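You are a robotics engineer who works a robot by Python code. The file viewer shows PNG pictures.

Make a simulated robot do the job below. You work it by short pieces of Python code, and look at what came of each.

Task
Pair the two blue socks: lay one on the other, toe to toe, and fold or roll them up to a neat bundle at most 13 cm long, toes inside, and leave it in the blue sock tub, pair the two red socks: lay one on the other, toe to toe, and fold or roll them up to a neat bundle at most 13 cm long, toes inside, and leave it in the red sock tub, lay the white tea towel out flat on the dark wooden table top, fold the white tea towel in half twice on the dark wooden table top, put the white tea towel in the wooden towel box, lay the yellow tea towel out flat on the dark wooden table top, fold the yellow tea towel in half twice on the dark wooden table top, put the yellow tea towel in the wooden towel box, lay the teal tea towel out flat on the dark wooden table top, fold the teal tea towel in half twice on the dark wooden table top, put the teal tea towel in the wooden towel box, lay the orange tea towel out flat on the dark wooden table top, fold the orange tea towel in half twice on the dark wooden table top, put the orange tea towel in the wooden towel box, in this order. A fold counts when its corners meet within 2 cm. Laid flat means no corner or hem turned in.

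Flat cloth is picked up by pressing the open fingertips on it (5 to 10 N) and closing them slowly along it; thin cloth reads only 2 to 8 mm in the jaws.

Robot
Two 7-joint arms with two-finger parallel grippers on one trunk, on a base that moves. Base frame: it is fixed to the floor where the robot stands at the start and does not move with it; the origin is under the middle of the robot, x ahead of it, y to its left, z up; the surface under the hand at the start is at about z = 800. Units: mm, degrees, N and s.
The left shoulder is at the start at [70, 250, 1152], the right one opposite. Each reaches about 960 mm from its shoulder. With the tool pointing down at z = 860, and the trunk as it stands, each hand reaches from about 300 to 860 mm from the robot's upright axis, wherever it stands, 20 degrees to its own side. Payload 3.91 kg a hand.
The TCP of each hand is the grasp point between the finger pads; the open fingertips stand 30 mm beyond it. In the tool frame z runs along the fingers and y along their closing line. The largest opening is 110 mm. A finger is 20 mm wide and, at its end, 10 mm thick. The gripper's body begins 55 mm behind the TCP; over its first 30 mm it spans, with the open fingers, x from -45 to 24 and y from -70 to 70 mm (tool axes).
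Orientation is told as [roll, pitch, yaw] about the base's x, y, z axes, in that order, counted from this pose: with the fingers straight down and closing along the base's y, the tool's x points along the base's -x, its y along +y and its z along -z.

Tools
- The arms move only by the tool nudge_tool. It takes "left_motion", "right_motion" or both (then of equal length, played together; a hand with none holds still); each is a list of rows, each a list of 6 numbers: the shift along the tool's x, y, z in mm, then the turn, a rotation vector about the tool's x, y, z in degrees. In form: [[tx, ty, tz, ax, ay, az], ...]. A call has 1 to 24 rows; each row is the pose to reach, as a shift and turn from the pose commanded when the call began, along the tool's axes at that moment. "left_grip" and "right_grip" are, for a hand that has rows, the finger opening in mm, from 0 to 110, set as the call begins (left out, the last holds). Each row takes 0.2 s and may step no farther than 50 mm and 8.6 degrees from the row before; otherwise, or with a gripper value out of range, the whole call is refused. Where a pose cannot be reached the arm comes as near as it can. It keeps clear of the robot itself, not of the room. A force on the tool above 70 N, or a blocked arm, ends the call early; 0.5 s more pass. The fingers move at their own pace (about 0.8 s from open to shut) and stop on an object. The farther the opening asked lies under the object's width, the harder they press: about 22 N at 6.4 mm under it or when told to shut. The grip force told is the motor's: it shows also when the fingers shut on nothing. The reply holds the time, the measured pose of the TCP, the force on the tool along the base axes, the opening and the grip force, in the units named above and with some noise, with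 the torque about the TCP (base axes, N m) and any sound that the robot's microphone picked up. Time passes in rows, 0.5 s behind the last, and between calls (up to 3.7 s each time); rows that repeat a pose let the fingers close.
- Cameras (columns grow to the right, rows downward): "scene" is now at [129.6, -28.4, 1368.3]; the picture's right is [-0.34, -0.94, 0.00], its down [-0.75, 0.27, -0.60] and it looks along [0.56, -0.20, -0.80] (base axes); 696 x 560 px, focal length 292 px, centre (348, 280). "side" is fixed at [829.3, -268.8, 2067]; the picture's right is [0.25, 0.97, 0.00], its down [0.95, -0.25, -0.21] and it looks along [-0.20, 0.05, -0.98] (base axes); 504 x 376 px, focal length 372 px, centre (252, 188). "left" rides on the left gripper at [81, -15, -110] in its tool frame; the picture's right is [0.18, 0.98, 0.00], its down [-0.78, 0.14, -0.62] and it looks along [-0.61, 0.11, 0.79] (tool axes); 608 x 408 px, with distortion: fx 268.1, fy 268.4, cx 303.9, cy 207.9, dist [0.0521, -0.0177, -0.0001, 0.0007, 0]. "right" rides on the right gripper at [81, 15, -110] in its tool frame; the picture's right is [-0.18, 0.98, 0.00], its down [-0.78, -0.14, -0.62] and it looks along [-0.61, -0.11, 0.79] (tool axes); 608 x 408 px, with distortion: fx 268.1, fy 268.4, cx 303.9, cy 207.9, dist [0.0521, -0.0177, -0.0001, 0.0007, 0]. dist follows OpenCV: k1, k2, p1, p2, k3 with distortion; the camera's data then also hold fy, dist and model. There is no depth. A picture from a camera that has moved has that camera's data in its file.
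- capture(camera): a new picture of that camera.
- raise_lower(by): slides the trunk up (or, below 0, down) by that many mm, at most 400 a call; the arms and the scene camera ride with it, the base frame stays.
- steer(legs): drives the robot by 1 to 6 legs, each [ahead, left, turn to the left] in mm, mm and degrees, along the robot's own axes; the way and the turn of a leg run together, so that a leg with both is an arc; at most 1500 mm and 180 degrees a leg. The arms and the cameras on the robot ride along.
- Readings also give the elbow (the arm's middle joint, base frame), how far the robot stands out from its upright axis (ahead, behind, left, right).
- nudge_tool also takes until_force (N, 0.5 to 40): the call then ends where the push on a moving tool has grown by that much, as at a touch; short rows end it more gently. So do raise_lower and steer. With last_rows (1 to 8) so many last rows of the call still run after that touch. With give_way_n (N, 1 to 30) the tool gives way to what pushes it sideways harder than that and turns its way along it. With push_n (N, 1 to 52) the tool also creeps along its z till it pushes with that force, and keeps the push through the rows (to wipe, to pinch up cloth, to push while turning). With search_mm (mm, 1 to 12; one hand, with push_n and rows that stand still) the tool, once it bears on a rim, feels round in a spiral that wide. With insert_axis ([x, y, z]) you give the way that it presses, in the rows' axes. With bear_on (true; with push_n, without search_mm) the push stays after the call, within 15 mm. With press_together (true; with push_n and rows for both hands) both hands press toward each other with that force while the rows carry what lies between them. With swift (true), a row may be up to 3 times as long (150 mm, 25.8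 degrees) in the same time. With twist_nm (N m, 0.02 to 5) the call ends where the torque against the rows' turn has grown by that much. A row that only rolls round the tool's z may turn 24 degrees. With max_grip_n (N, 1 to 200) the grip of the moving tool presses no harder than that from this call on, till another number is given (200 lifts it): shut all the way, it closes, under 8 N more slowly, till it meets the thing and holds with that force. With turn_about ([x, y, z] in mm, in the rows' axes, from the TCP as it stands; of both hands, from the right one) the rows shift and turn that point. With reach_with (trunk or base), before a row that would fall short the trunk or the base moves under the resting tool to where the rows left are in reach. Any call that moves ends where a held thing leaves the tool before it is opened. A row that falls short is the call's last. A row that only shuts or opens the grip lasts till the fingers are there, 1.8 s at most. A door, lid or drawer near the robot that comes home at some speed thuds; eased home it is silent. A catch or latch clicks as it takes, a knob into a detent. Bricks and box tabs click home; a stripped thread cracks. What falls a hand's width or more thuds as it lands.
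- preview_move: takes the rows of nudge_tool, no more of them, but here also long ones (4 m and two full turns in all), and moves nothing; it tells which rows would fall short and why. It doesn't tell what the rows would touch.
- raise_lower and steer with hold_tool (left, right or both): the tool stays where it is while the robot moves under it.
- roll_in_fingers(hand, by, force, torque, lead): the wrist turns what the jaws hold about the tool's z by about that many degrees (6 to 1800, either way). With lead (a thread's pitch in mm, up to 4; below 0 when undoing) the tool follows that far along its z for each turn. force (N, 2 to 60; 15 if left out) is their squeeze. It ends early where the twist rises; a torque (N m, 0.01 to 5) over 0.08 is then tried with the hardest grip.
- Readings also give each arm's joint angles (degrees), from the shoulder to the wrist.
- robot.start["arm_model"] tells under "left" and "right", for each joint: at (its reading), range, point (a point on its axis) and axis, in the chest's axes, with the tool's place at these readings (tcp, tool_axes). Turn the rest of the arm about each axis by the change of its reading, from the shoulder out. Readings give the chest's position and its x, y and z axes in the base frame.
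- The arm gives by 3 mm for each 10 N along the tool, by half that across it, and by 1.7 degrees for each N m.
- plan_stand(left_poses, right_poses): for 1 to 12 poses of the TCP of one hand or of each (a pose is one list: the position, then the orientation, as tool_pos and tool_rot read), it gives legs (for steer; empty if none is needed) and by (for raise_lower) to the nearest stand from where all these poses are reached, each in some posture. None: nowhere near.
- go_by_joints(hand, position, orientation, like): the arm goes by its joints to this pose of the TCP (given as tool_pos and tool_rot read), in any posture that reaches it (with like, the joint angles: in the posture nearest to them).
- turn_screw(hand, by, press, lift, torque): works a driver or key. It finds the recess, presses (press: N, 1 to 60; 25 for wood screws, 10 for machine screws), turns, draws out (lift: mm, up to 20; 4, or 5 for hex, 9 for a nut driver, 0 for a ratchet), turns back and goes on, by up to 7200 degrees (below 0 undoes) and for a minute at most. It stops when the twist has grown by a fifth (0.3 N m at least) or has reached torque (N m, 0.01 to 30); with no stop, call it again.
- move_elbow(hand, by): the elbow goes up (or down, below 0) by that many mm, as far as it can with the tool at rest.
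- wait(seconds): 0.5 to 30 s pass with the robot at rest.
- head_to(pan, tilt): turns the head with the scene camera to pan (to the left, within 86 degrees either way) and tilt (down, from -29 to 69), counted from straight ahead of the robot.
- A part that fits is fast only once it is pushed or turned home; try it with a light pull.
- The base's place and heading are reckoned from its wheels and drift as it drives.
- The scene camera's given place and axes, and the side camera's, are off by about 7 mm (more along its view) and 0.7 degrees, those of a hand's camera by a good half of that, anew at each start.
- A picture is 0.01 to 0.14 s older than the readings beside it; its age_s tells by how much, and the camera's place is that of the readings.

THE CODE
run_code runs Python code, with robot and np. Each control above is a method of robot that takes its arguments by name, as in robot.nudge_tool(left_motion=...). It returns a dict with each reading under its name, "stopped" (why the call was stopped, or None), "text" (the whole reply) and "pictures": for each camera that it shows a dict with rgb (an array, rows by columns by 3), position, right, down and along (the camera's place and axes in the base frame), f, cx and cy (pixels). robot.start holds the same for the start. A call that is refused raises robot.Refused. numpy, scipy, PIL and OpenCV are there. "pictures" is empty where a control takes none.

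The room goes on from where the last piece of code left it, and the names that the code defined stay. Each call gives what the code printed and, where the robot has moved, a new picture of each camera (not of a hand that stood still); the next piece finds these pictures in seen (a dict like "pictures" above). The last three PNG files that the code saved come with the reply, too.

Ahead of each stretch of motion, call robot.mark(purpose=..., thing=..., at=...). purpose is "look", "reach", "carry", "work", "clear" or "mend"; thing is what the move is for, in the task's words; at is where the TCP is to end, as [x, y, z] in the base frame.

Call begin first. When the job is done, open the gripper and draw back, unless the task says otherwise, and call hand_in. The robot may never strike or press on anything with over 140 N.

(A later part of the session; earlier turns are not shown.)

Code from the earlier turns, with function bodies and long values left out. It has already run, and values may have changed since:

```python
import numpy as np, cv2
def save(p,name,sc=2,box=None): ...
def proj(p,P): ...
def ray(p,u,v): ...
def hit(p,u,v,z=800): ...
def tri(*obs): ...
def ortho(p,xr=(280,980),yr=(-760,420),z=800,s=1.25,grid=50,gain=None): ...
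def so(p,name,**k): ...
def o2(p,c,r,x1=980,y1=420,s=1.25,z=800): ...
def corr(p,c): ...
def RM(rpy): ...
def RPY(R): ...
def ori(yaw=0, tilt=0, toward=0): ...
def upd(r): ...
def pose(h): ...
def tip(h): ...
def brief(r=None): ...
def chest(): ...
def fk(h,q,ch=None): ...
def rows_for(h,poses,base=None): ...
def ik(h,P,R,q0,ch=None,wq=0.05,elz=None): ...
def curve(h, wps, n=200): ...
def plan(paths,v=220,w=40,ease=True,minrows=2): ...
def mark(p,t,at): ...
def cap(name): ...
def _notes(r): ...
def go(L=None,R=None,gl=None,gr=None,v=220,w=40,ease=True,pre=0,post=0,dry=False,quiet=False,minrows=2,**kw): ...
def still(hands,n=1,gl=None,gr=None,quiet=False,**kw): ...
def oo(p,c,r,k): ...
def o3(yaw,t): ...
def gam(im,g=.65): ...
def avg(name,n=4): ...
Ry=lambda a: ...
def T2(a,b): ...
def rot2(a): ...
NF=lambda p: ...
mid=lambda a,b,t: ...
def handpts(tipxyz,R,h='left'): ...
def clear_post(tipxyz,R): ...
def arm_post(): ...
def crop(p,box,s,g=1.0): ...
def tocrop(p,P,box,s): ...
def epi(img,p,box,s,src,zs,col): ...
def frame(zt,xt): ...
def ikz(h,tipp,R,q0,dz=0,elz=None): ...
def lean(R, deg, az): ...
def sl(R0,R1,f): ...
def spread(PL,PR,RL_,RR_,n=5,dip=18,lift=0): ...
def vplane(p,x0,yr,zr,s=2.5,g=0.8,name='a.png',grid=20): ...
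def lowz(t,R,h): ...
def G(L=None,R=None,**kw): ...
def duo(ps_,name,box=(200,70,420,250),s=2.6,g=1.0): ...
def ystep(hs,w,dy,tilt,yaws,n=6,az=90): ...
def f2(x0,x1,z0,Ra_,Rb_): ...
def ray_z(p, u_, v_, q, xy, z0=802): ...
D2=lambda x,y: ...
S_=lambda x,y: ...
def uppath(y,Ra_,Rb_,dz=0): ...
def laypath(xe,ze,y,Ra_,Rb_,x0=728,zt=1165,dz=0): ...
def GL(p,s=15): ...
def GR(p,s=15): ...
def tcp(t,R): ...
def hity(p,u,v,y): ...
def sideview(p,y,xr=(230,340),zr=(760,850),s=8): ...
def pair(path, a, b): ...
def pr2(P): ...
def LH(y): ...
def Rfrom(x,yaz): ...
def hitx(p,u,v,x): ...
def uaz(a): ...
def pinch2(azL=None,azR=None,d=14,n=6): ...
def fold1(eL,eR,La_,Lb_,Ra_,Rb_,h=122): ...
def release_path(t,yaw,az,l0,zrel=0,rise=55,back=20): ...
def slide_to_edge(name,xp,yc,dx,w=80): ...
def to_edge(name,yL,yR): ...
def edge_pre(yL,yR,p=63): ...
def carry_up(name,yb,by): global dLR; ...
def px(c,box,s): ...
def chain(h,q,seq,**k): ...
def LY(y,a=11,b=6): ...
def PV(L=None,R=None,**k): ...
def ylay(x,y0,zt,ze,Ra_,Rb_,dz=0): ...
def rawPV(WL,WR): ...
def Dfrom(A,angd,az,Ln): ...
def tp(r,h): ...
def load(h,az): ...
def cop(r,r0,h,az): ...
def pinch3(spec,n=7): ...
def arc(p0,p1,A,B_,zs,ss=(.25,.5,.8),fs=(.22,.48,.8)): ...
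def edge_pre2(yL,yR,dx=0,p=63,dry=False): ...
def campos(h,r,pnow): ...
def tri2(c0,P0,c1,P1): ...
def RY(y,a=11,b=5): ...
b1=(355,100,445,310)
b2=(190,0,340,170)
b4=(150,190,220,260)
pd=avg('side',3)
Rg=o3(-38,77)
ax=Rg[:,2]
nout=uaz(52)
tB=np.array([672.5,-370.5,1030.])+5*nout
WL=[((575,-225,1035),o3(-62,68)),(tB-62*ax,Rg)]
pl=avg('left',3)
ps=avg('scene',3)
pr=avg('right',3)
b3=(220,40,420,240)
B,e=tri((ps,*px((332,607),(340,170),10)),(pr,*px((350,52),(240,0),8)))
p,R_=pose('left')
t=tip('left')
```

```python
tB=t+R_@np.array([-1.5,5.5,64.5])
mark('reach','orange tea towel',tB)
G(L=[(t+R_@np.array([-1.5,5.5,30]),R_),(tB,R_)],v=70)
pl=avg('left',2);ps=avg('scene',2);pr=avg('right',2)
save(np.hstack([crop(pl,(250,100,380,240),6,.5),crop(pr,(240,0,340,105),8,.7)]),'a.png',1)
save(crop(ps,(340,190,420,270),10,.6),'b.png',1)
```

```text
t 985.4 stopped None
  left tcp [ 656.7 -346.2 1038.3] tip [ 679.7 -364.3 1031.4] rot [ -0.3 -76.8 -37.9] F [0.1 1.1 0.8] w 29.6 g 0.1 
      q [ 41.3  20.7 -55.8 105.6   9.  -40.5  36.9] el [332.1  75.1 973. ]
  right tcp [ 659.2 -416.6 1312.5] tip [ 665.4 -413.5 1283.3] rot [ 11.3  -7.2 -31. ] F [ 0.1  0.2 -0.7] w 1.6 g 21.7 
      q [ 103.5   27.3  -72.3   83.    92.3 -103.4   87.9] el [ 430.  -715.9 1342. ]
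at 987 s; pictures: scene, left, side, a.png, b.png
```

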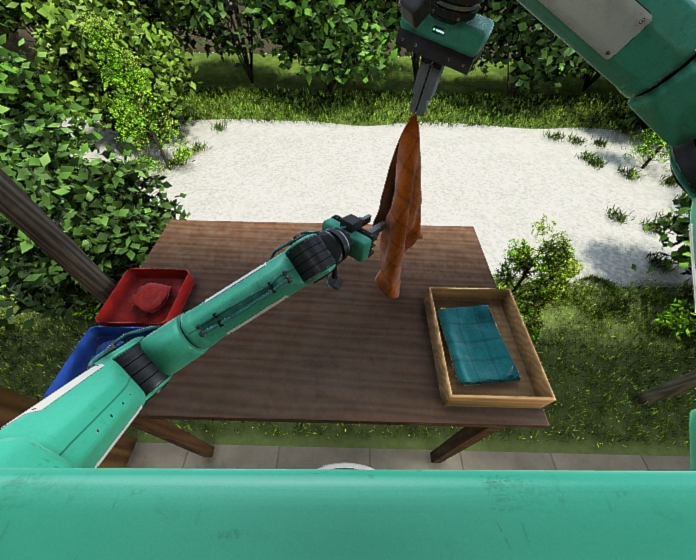

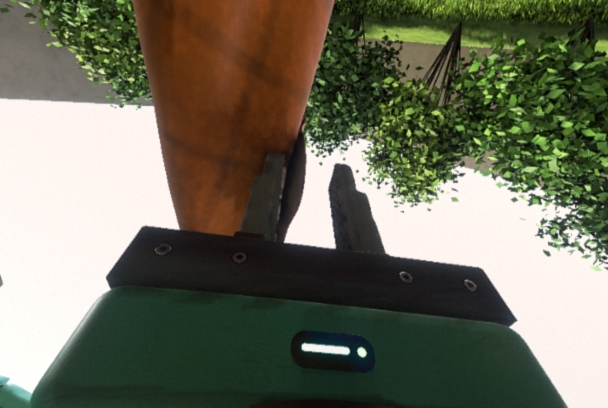

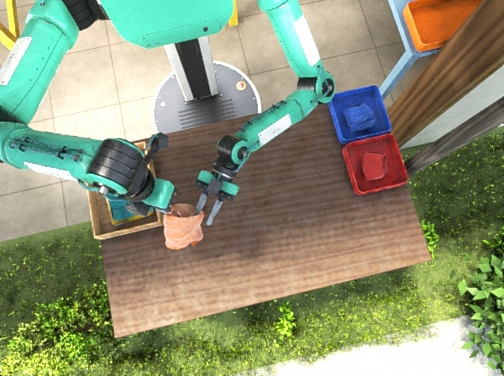

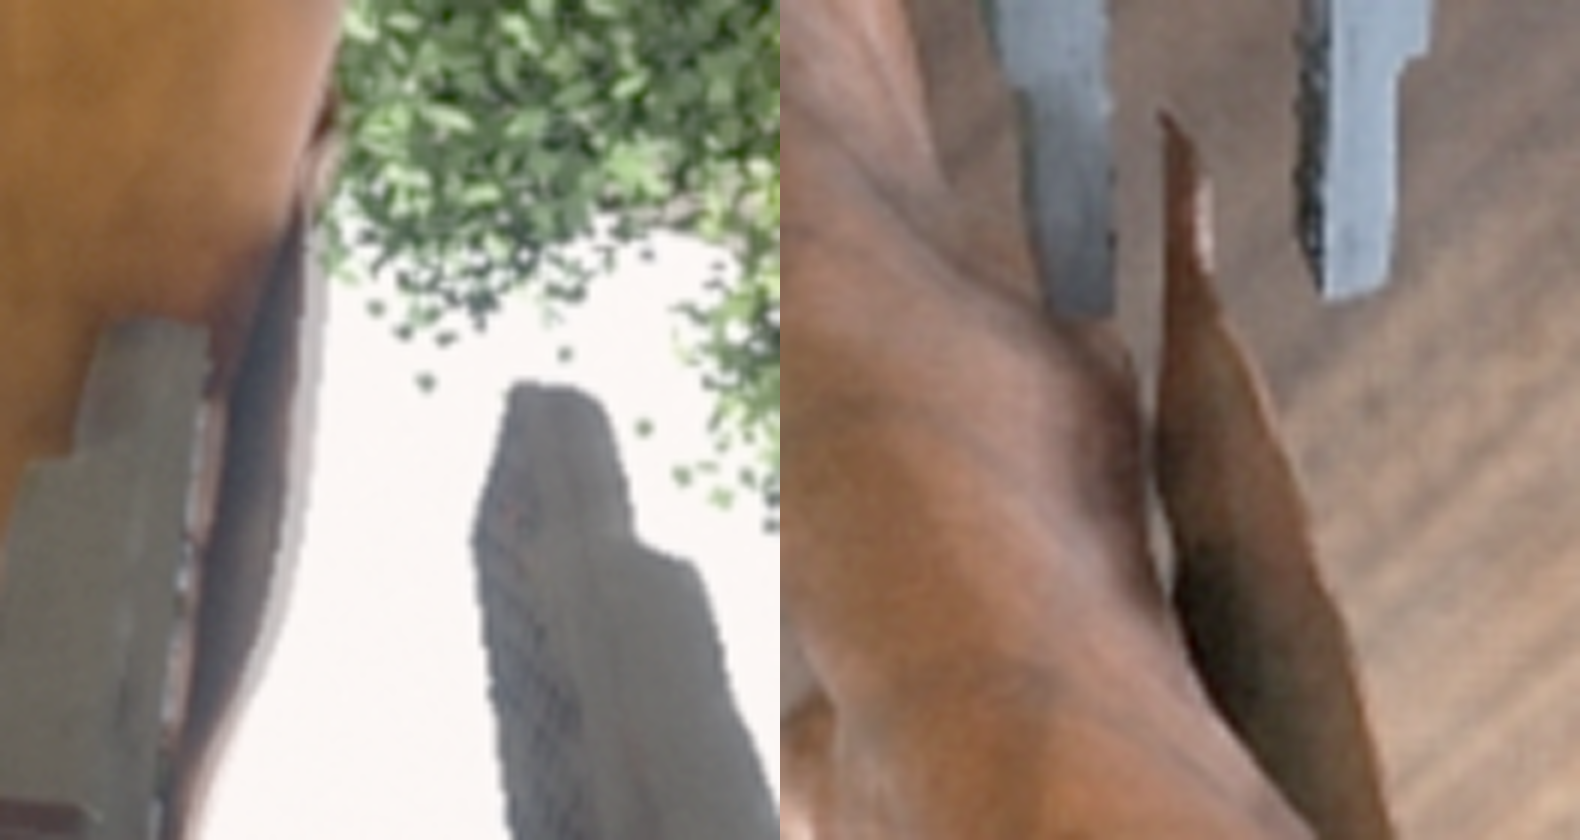

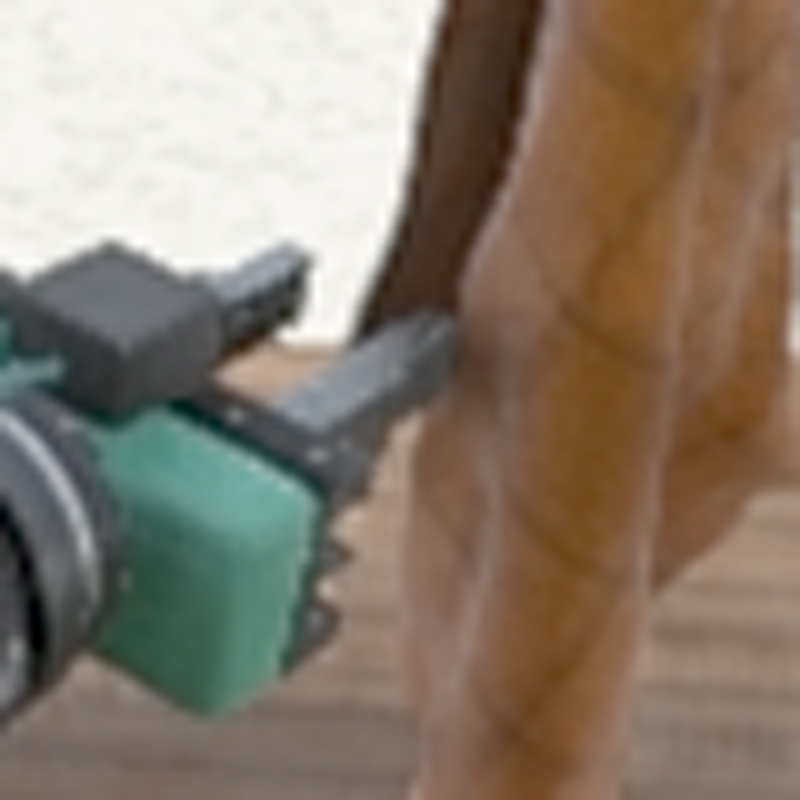

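```python
still(['left'],1,gl=0,max_grip_n=200)
pr=avg('right',2);pl=avg('left',2)
save(np.hstack([crop(pl,(250,100,380,240),6,.5),crop(pr,(240,0,340,105),8,.7)]),'a.png',1)
print(np.linalg.norm(tip('left')-tip('right')))
S=[((672,-420,1282),62,96,244,RY(-5,10,8),38),((690,-426,1268),42,93,242,RY(28,9,15),20),((712,-428,1232),20,90,243,RY(62,8,25),6),((727,-426,1188),1.5,90,246,lean(ori(90,34,90),8,0),0)]
WL=[];WR=[]
for i,(A,an,az,Ln,RR,naz) in enumerate(S):
    D=Dfrom(A,an,az,Ln);WR.append((np.array(A,float),RR));RL=Rfrom(D-A,naz)
    if i==2: RL=lean(RL,7,0)
    if i==3: RL=lean(ori(-90),14,0)
    WL.append((D,RL));print(D.round())
print(PV(L=WL,R=WR,v=140,w=35))
out=plan({'left':WL,'right':WR},140,35)
print([round(float(np.linalg.norm((a[0]+30*a[1][:,2])-(b[0]+30*b[1][:,2])))) for a,b in zip(out['left'],out['right'])])
```

```text
t 987.2 stopped None
  left tcp [ 656.9 -346.3 1037.8] tip [ 679.9 -364.3 1031.1] rot [  1.  -77.1 -39.1] F [0.1 1.2 0.6] w 1.8 g 22.1 
      q [ 41.1  20.7 -55.7 105.5   8.5 -40.2  36.9] el [331.  75. 972.]
  right tcp [ 659.3 -416.6 1312.5] tip [ 665.5 -413.5 1283.3] rot [ 11.3  -7.2 -31. ] F [ 0.1  0.1 -0.7] w 1.6 g 22.1 
      q [ 103.5   27.3  -72.3   83.    92.3 -103.4   87.9] el [ 430.  -715.9 1342. ]
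257.3550346632006
[ 660. -306. 1067.]
[ 681. -246. 1106.]
[ 712. -200. 1149.]
[ 727. -180. 1182.]
every row is in reach
[254, 249, 246, 244, 243, 243, 242, 242, 242, 242, 242, 242, 243, 243, 243, 244, 244, 246, 246]
at 989 s; pictures: scene, left, side, a.png
```

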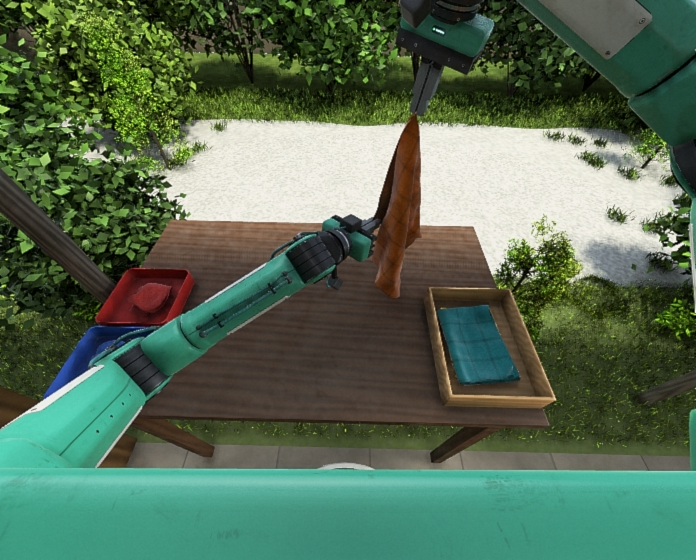

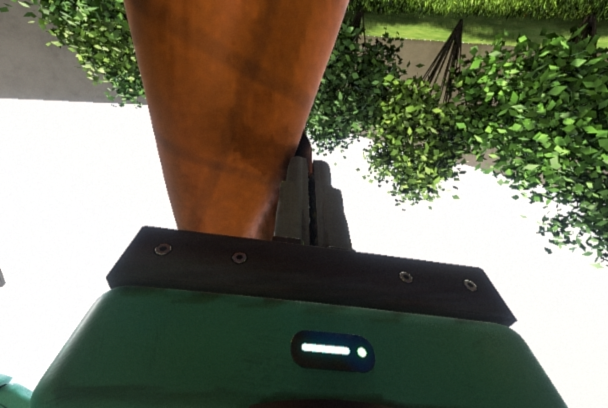

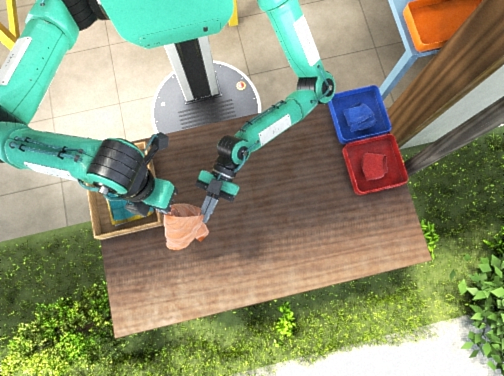

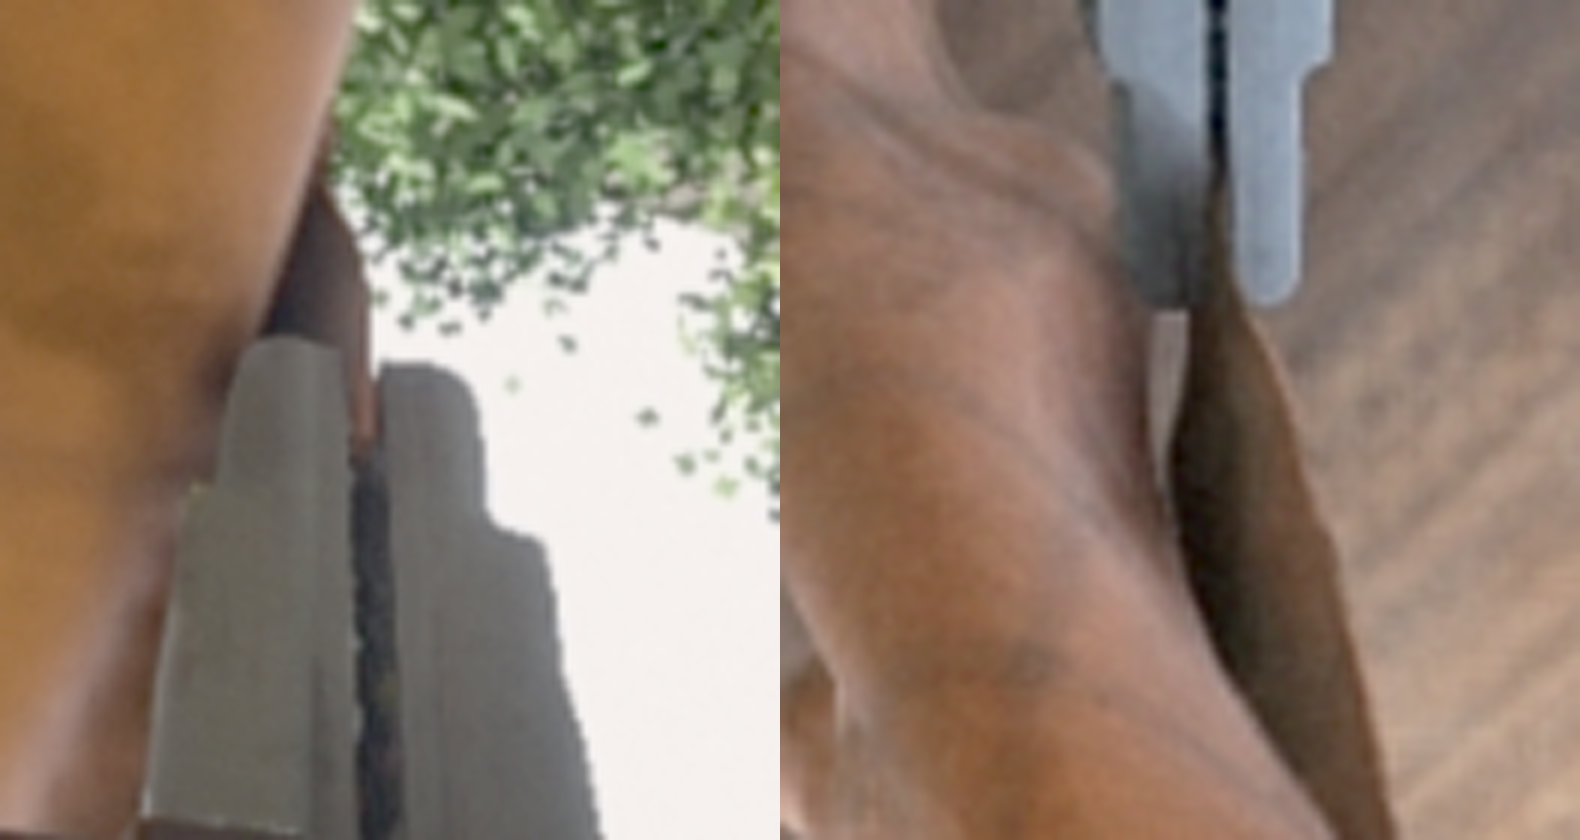

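```python
S=[((672,-420,1292),62,96,247,RY(-5,10,8),38),((690,-426,1284),42,93,245,RY(28,9,15),20),((712,-428,1252),20,90,245,RY(62,8,25),6),((729,-427,1205),1.5,90,247,lean(ori(90,34,90),8,0),0)]
WL=[];WR=[]
for i,(A,an,az,Ln,RR,naz) in enumerate(S):
    D=Dfrom(A,an,az,Ln);WR.append((np.array(A,float),RR));RL=Rfrom(D-A,naz)
    if i==2: RL=lean(RL,7,0)
    if i==3: RL=lean(ori(-90),14,0)
    WL.append((D,RL))
mark('work','orange tea towel',WL[-1][0])
G(L=WL,R=WR,v=140,w=35)
```

```text
t 993.5 stopped None
  left tcp [ 722.4 -179.  1227.6] tip [ 729.5 -179.1 1198.4] rot [ 13.6  -0.1 -90. ] F [0.3 0.1 0.1] w 1.8 g 22.0 
      q [105.1  24.4 -89.5  75.8  90.9 -91.  -38.8] el [ 432.1   96.9 1349. ]
  right tcp [ 725.1 -442.1 1230.2] tip [ 728.6 -425.3 1205.6] rot [ -9.7 -33.8  95.2] F [ 0.6  0.3 -0.6] w 1.6 g 22.1 
      q [ 84.9  31.9 -59.   75.2  98.4 -87.3 -48.3] el [ 426.1 -747.  1231. ]
at 994 s; pictures: scene, right, left, side
```

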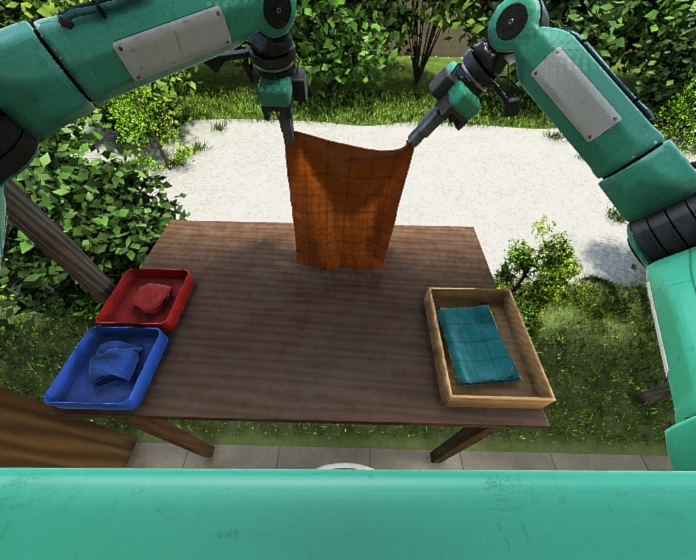

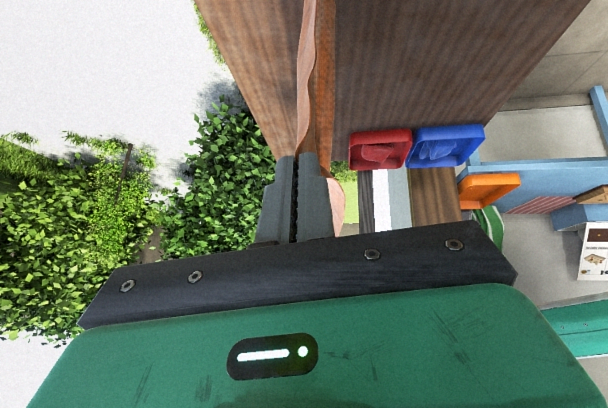

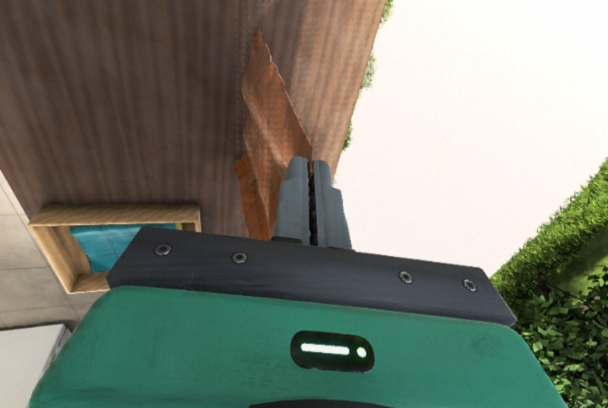

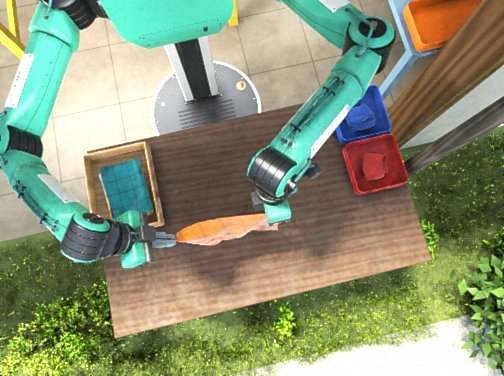

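```python
La=lean(ori(-90),14,0);Lb=lean(ori(-90),32,0);Ra=lean(ori(90,34,90),8,0);Rb=ori(128,33,40)
yl,yr=-176.5,-428.5
WL=[((738,yl,1178),La)]+laypath(360,815,yl,La,Lb,x0=738,zt=1167)
WR=[((737,yr,1185),Ra)]+laypath(356,821,yr,Ra,Rb,x0=737,zt=1167,dz=7)
mark('work','orange tea towel',WL[-1][0])
G(L=WL,R=WR,v=150,w=35)
ps=avg('scene',3);pd=avg('side',3)
kf=dict(xr=(290,790),yr=(-510,-110),z=802,s=2.0,grid=50)
save(np.hstack([ortho(pd,**kf),ortho(ps,**kf)]),'a.png',1)
```

```text
t 998.9 stopped None
  left tcp [ 345.2 -177.1  838.8] tip [ 361.1 -177.1  813.4] rot [ 32.1   0.  -89.9] F [0.4 0.2 0.3] w 1.8 g 22.0 
      q [  66.4   32.3 -123.8  136.1   12.7  -91.7   29.1] el [ 385.   149.1 1102. ]
  right tcp [ 342.8 -441.2  846.4] tip [ 355.2 -430.7  821.2] rot [-32.7  -1.  128.6] F [ 0.3  0.4 -0.2] w 1.6 g 21.7 
      q [ 35.4  56.1 -88.  138.9  11.7 -63.  -35.9] el [ 218.  -872.1 1056. ]
at 999 s; pictures: scene, right, left, side, a.png
```

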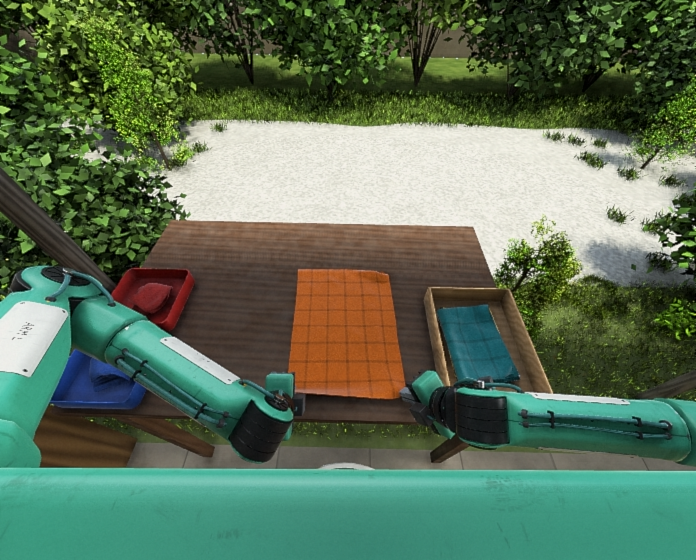

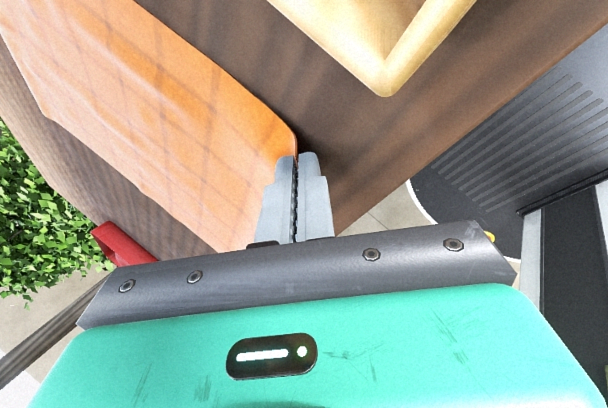

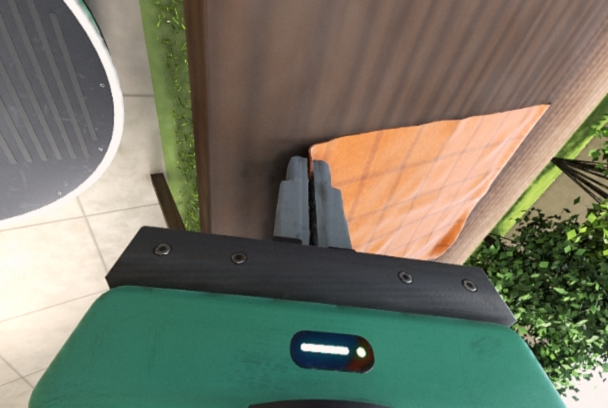

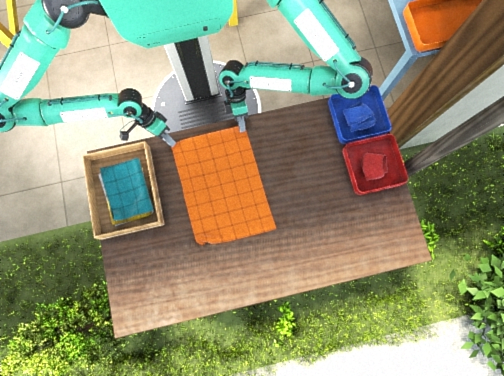

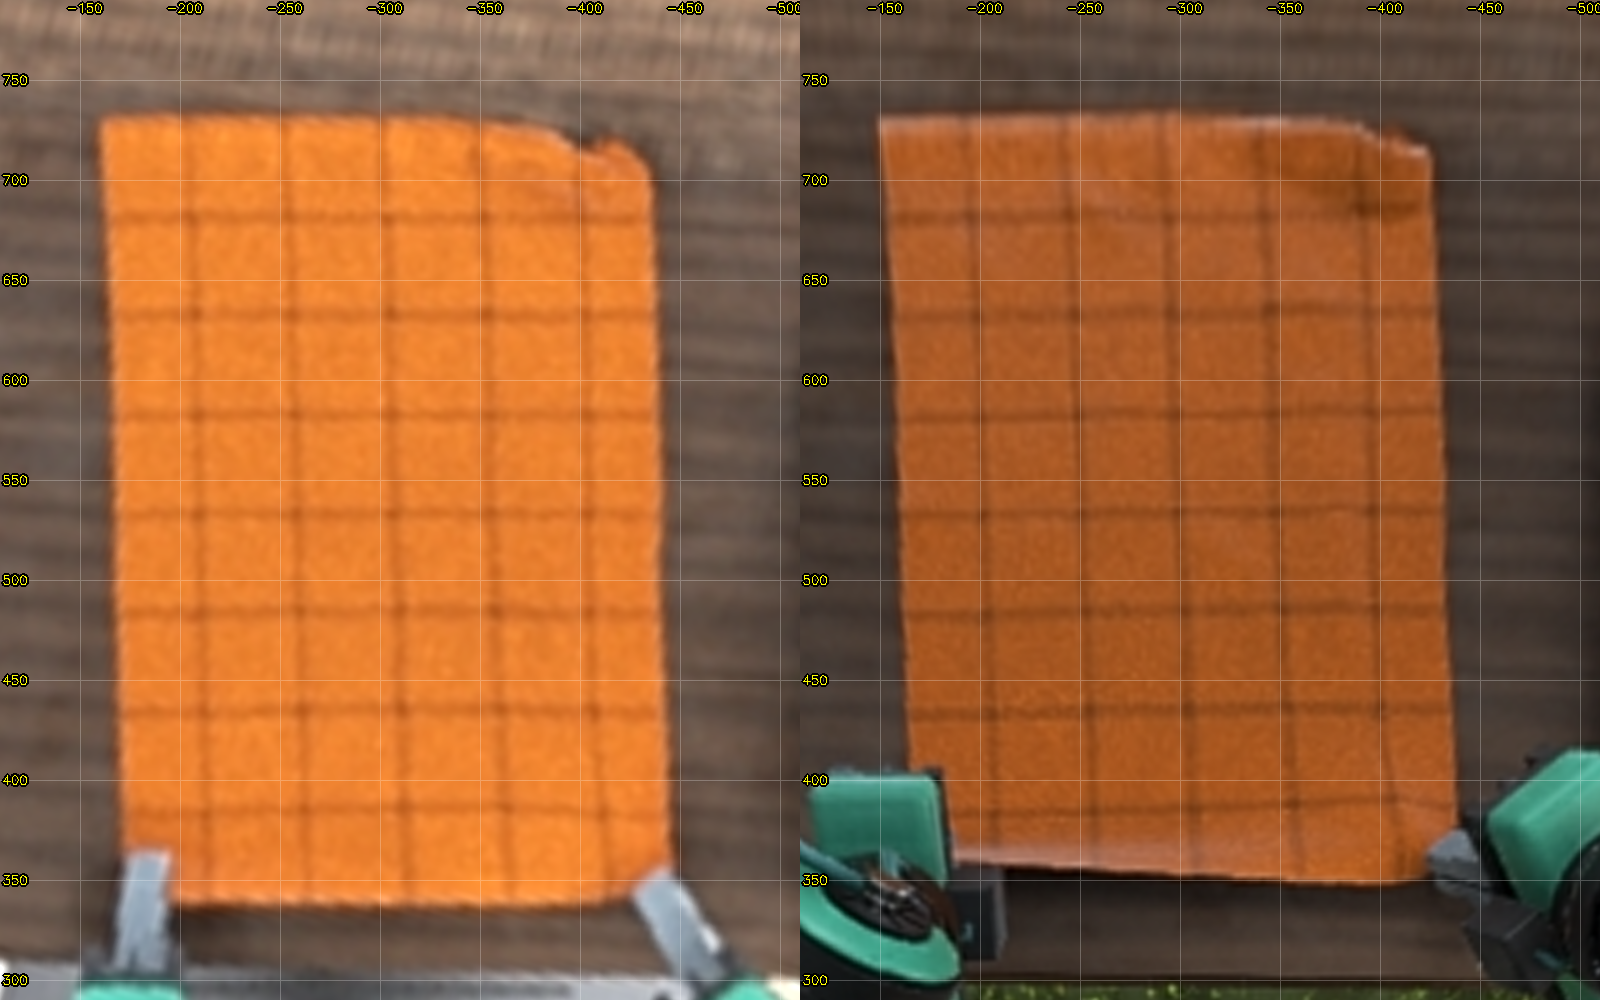

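```python
ps=avg('scene',6);pd=avg('side',6);pl=avg('left',5)
save(np.hstack([crop(pd,(185,220,235,260),14,1.0),crop(ps,(360,255,400,287),17.5,.8)]),'a.png',1)
save(crop(pl,(400,190,500,275),10,1.2),'b.png',1)
```

```text
at 999 s; pictures: a.png, b.png
```

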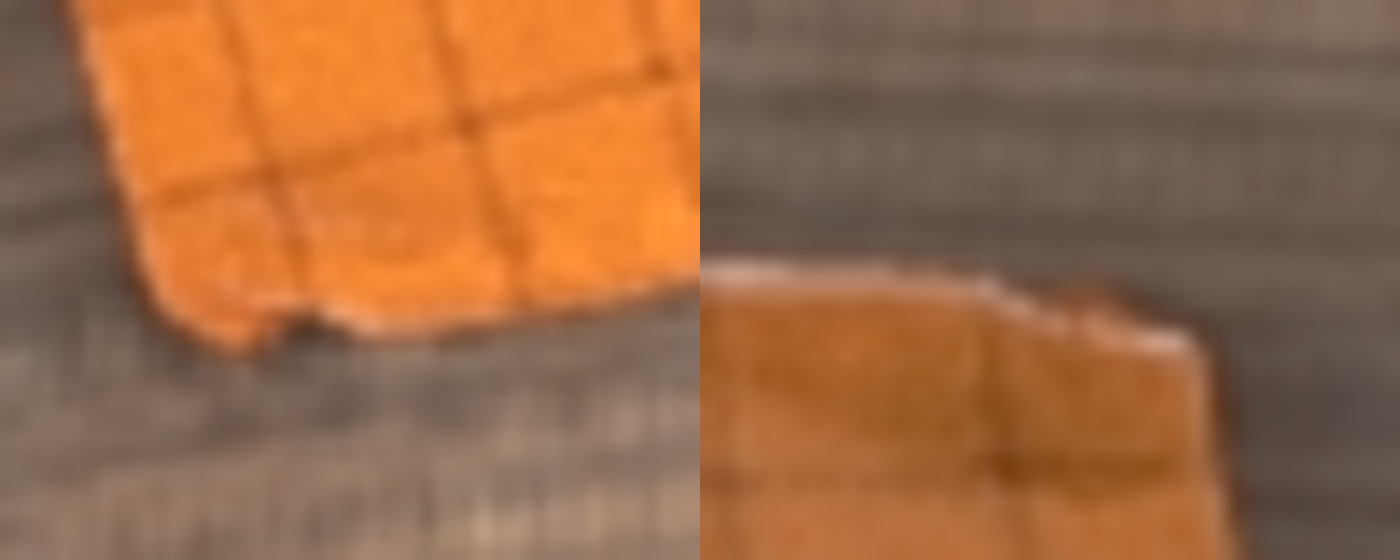

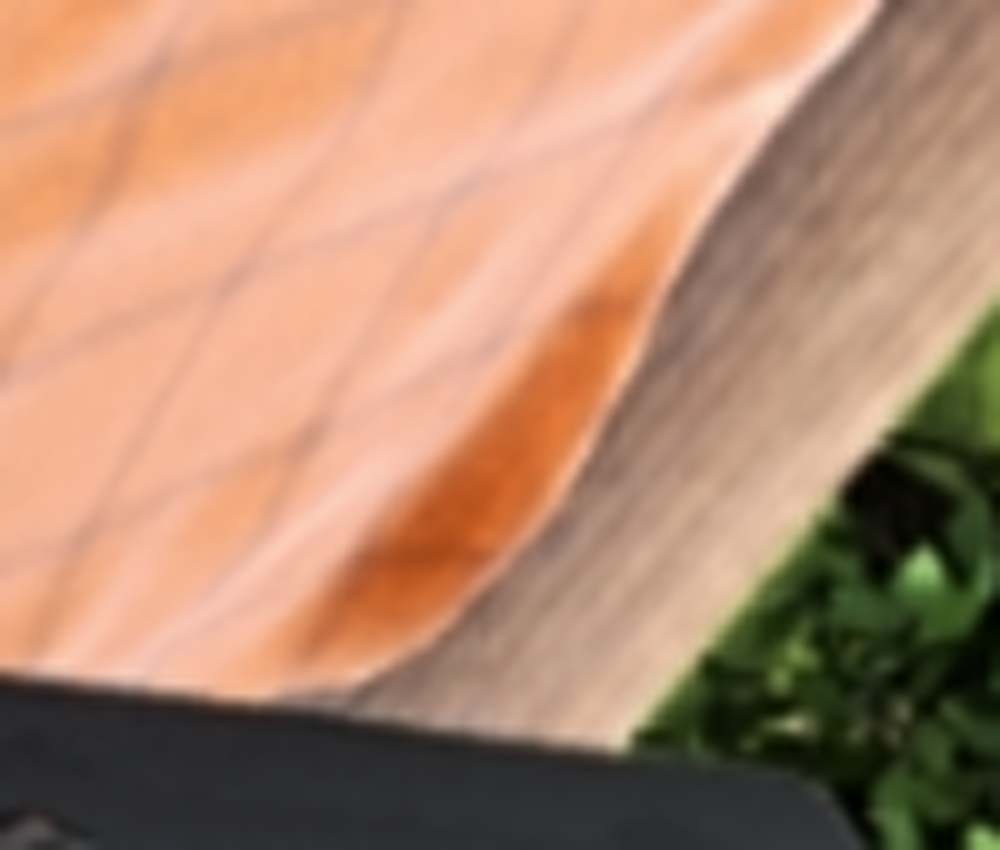

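```python
tl,tr=tip('left'),tip('right')
mark('clear','orange tea towel',tl+[0,5,58])
WL=release_path(tl+[-3,0,-1],-90,-6,32,zrel=-2,rise=60,back=26)
WR=release_path(tr+[-2,0,-2],128,38,33,zrel=-2,rise=60,back=24)
G(L=WL,R=WR,gl=26,gr=26,v=90,w=25)
pr=avg('right',3);pl=avg('left',3)
save(np.hstack([ortho(pl,xr=(310,410),yr=(-230,-130),z=799,s=7,grid=10),ortho(pr,xr=(310,410),yr=(-470,-370),z=805.5,s=7,grid=10)]),'a.png',1)
```

```text
t 1002.4 stopped None
  left tcp [ 357.8 -174.1  902.3] tip [ 357.9 -174.2  872.3] rot [  0.2  -0.2 -90. ] F [0.1 0.2 0.3] w 26.0 g 0.1 
      q [  80.6   38.1 -111.1  133.2   65.1  -76.1    9.2] el [ 392.1  181.8 1190.1]
  right tcp [ 356.5 -447.1  908.7] tip [ 356.5 -447.1  878.7] rot [  0.   -0.1 128.1] F [-0.1  0.1 -0.8] w 25.5 g 0.0 
      q [ 52.7  44.1 -80.6 135.1  59.  -96.  -40.7] el [ 319.1 -815.1 1070.9]
at 1002 s; pictures: scene, right, left, side, a.png
```

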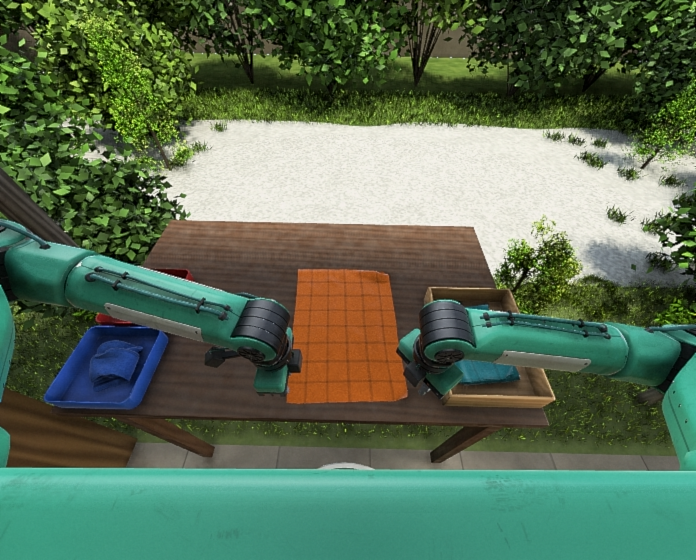

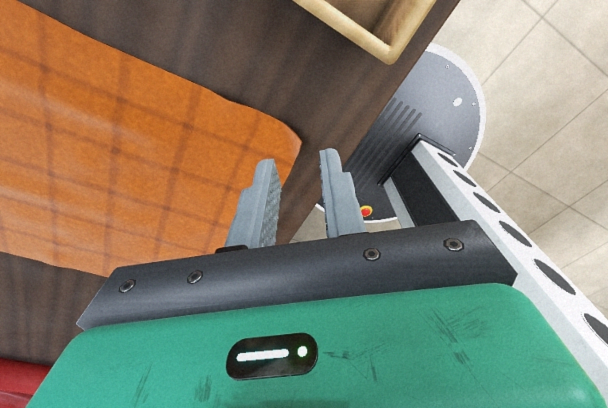

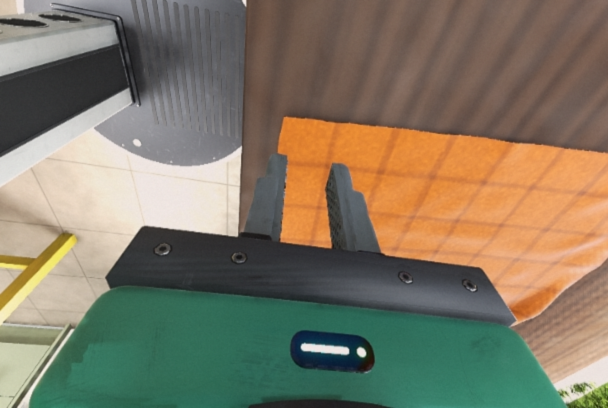

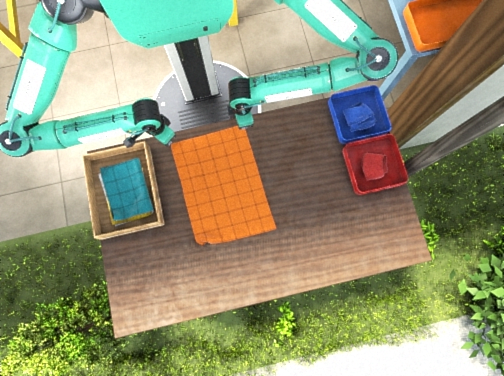

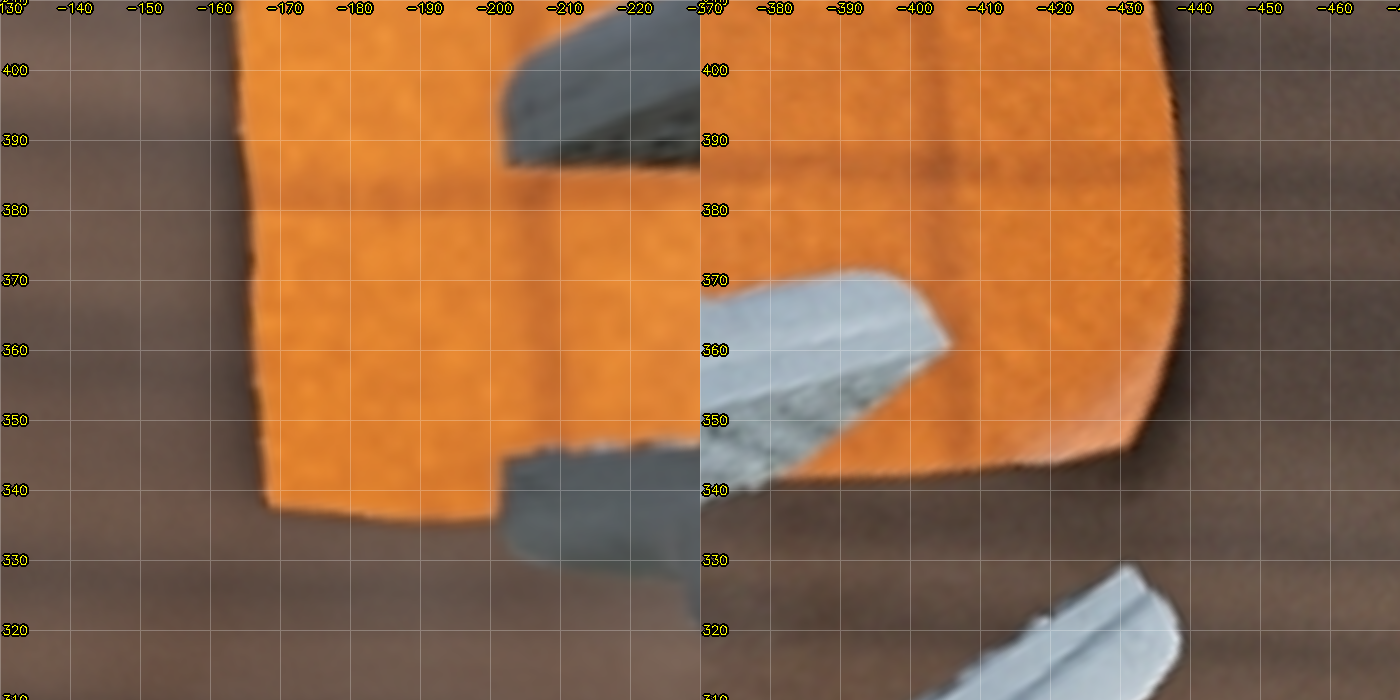

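```python
pr=avg('right',5);ps=avg('scene',6);pd=avg('side',5)
b2=(265,110,325,170);b1=(385,375,425,415)
save(np.hstack([crop(pr,b2,12,.8),crop(ps,b1,18,.7)]),'a.png',1)
for z in(805.5,810,815,820):
    P_=hit(pr,*proj(pr,np.array([346.5,-431.5,805.5])),z=z);print(P_,tocrop(ps,P_-[2,-1,4],b1,18))
```

```text
[ 346.5 -431.5  805.5] (338, 469)
[ 347.4 -433.3  810. ] (358, 450)
[ 348.5 -435.4  815. ] (380, 429)
[ 349.5 -437.4  820. ] (403, 407)
at 1002 s; pictures: a.png
```

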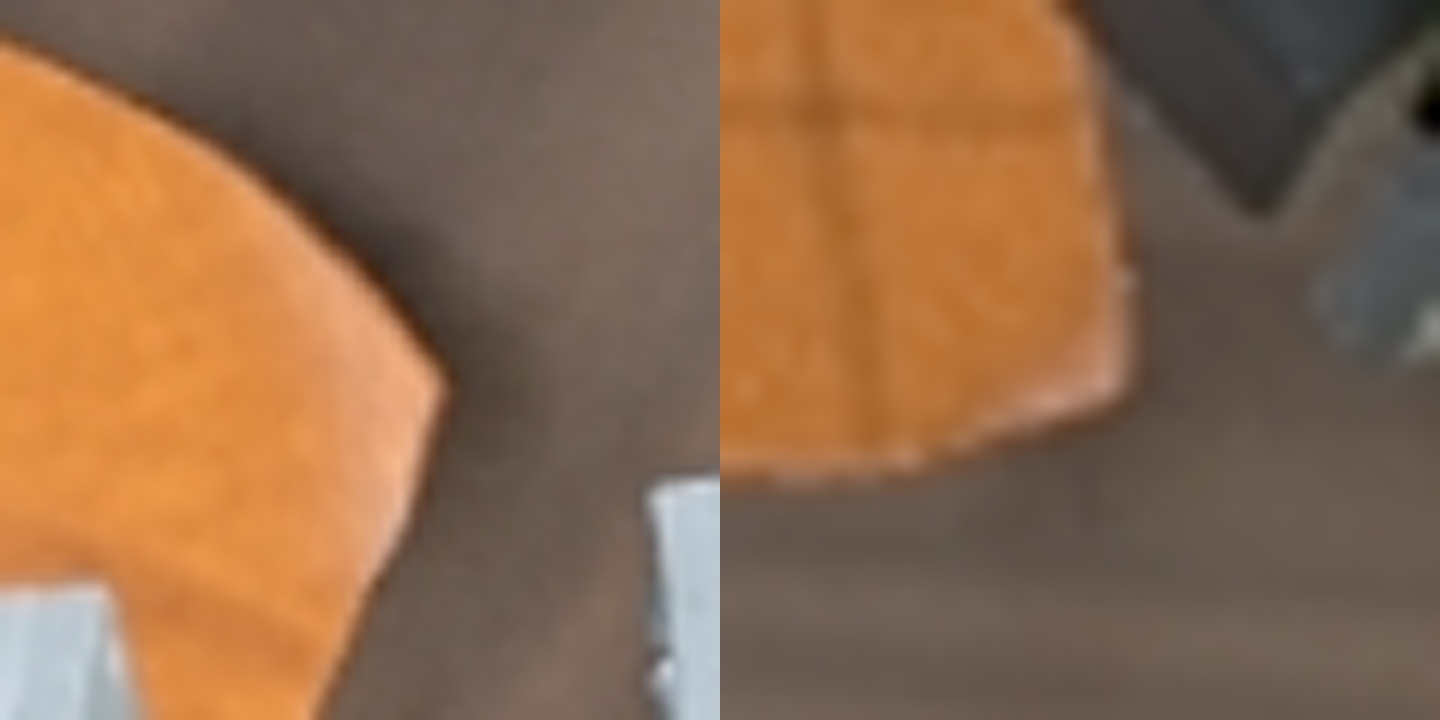

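```python
mark('work','orange tea towel',(350,-433,806))
cA=np.array([729,-150.,800]);pL=cA+11*uaz(-135)
G(R=[((370,-424,842),ori(130)),((374,-408,814),ori(132)),((363,-419,808.5),ori(132)),((349.5,-433.5,807.5),ori(132))],
  L=[((480,-170,880),ori(-76)),((600,-165,876),ori(-62)),((680,-160,860),ori(-52,1,-135)),((pL[0],pL[1],846),ori(-45,2,-135))],gr=0,gl=32,v=190,w=42,quiet=True)
still(['right'],3,push_n=5)
mark('reach','orange tea towel',(705,-415,815))
G(R=[((349.5,-433.5,826),ori(131)),((372,-440,860),ori(126))],gr=32,v=160,quiet=True)
pr=avg('right',3);ps=avg('scene',3)
save(np.hstack([ortho(pr,xr=(310,410),yr=(-470,-370),z=805.5,s=7,grid=10),crop(ps,b1,17.5,.7)]),'a.png',1)
```

```text
t 1006.0 stopped None
  left tcp [ 722.3 -157.5  876. ] tip [ 721.5 -158.2  846. ] rot [ -2.    0.2 -45.1] F [0.1 0.4 0.5] w 32.0 g 0.0 
      q [  79.4   20.2 -100.1   61.4   89.5  -73.4   -3.5] el [ 447.9   70.1 1176.1]
  right tcp [ 349.9 -433.7  834.4] tip [ 350.1 -433.7  804.4] rot [ -0.2   0.3 131.6] F [-0.3 -0.8  7.5] w 0.0 g 17.2 
      q [ 47.4  41.7 -87.  128.8  48.7 -89.9 -44.9] el [ 307.9 -802.  1040.1]
at 1007 s; pictures: scene, right, left, side, a.png
```

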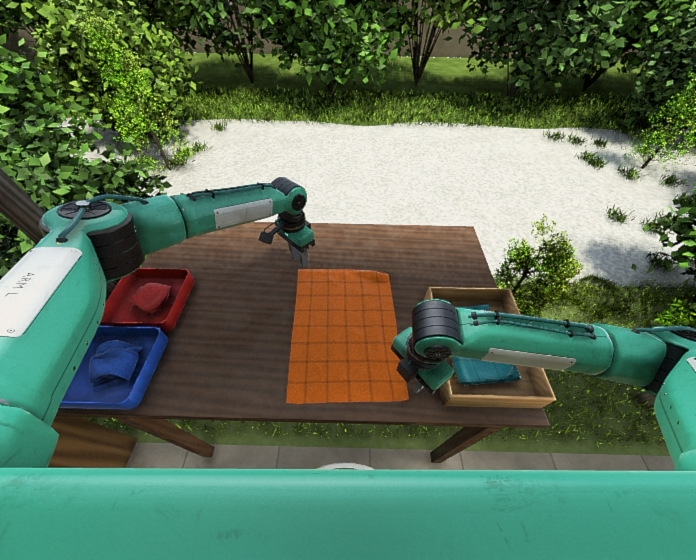

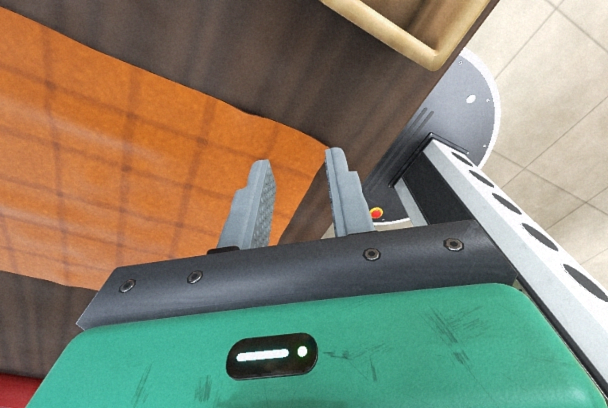

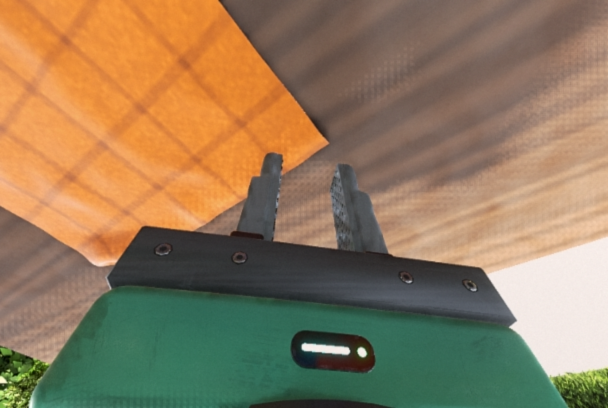

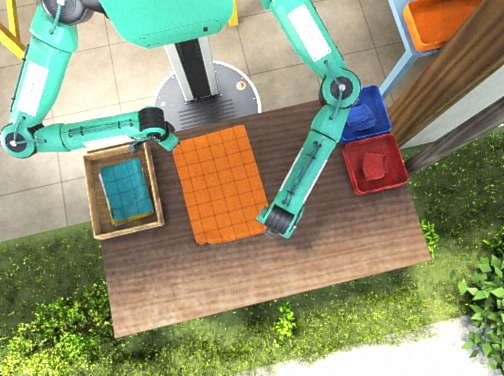

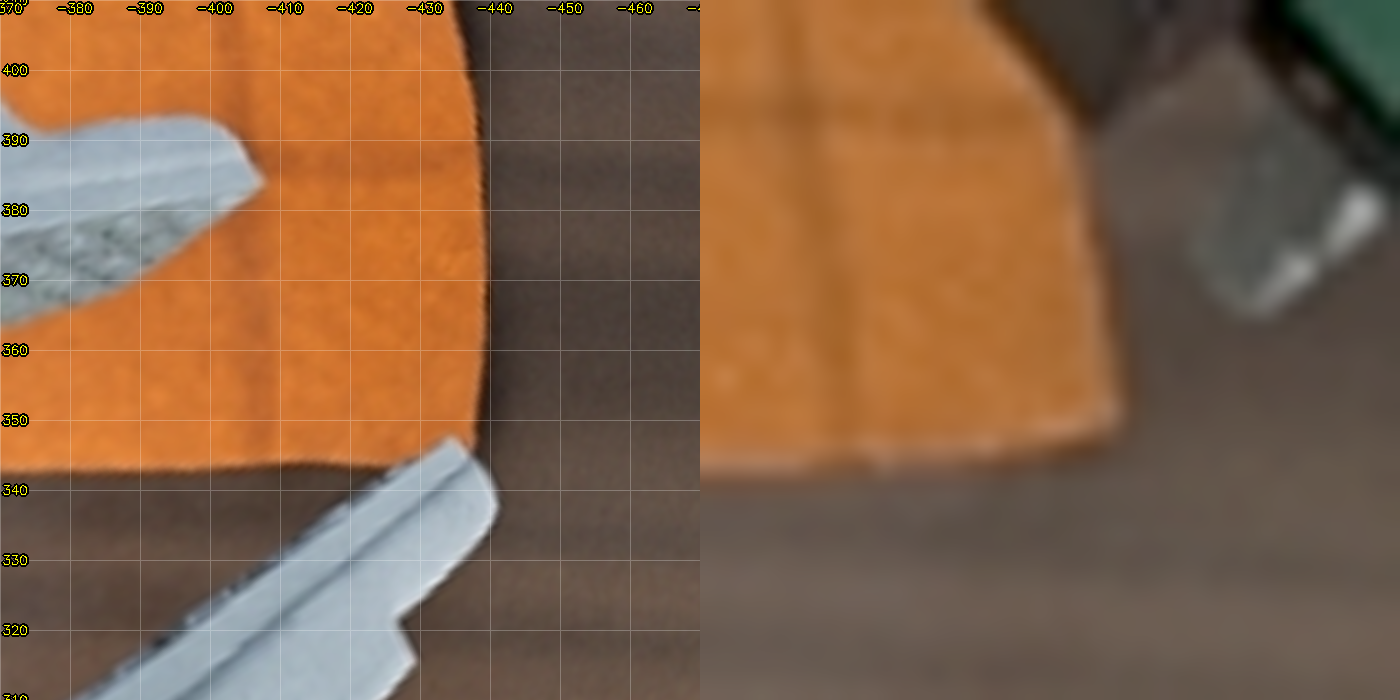

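```python
G(R=[((560,-440,878),ori(85)),((722,-418,856),ori(45))],v=220,w=42)
pr=avg('right',4);pl=avg('left',4)
save(np.hstack([ortho(pr,xr=(670,770),yr=(-460,-360),z=808,s=7,grid=10),crop(pr,(210,70,370,230),700/160,.9)]),'a.png',1)
save(crop(pl,(60,210,160,290),10,1.0),'b.png',1)
```

```text
t 1009.9 stopped None
  left tcp [ 722.4 -157.5  875.8] tip [ 721.6 -158.2  845.8] rot [ -2.    0.2 -45.1] F [0.3 0.4 0.3] w 32.0 g 0.0 
      q [  79.5   20.3 -100.1   61.9   89.4  -73.4   -3.2] el [ 447.1   71.  1177.1]
  right tcp [ 722.4 -418.7  884.7] tip [ 722.3 -418.6  854.7] rot [ 0.3  0.1 44.9] F [ 0.  0. -1.] w 32.0 g 0.1 
      q [ 62.6  16.6 -65.2  63.   59.6 -91.4  -4.3] el [ 426.1 -646.9 1078.9]
at 1010 s; pictures: scene, right, side, a.png, b.png
```

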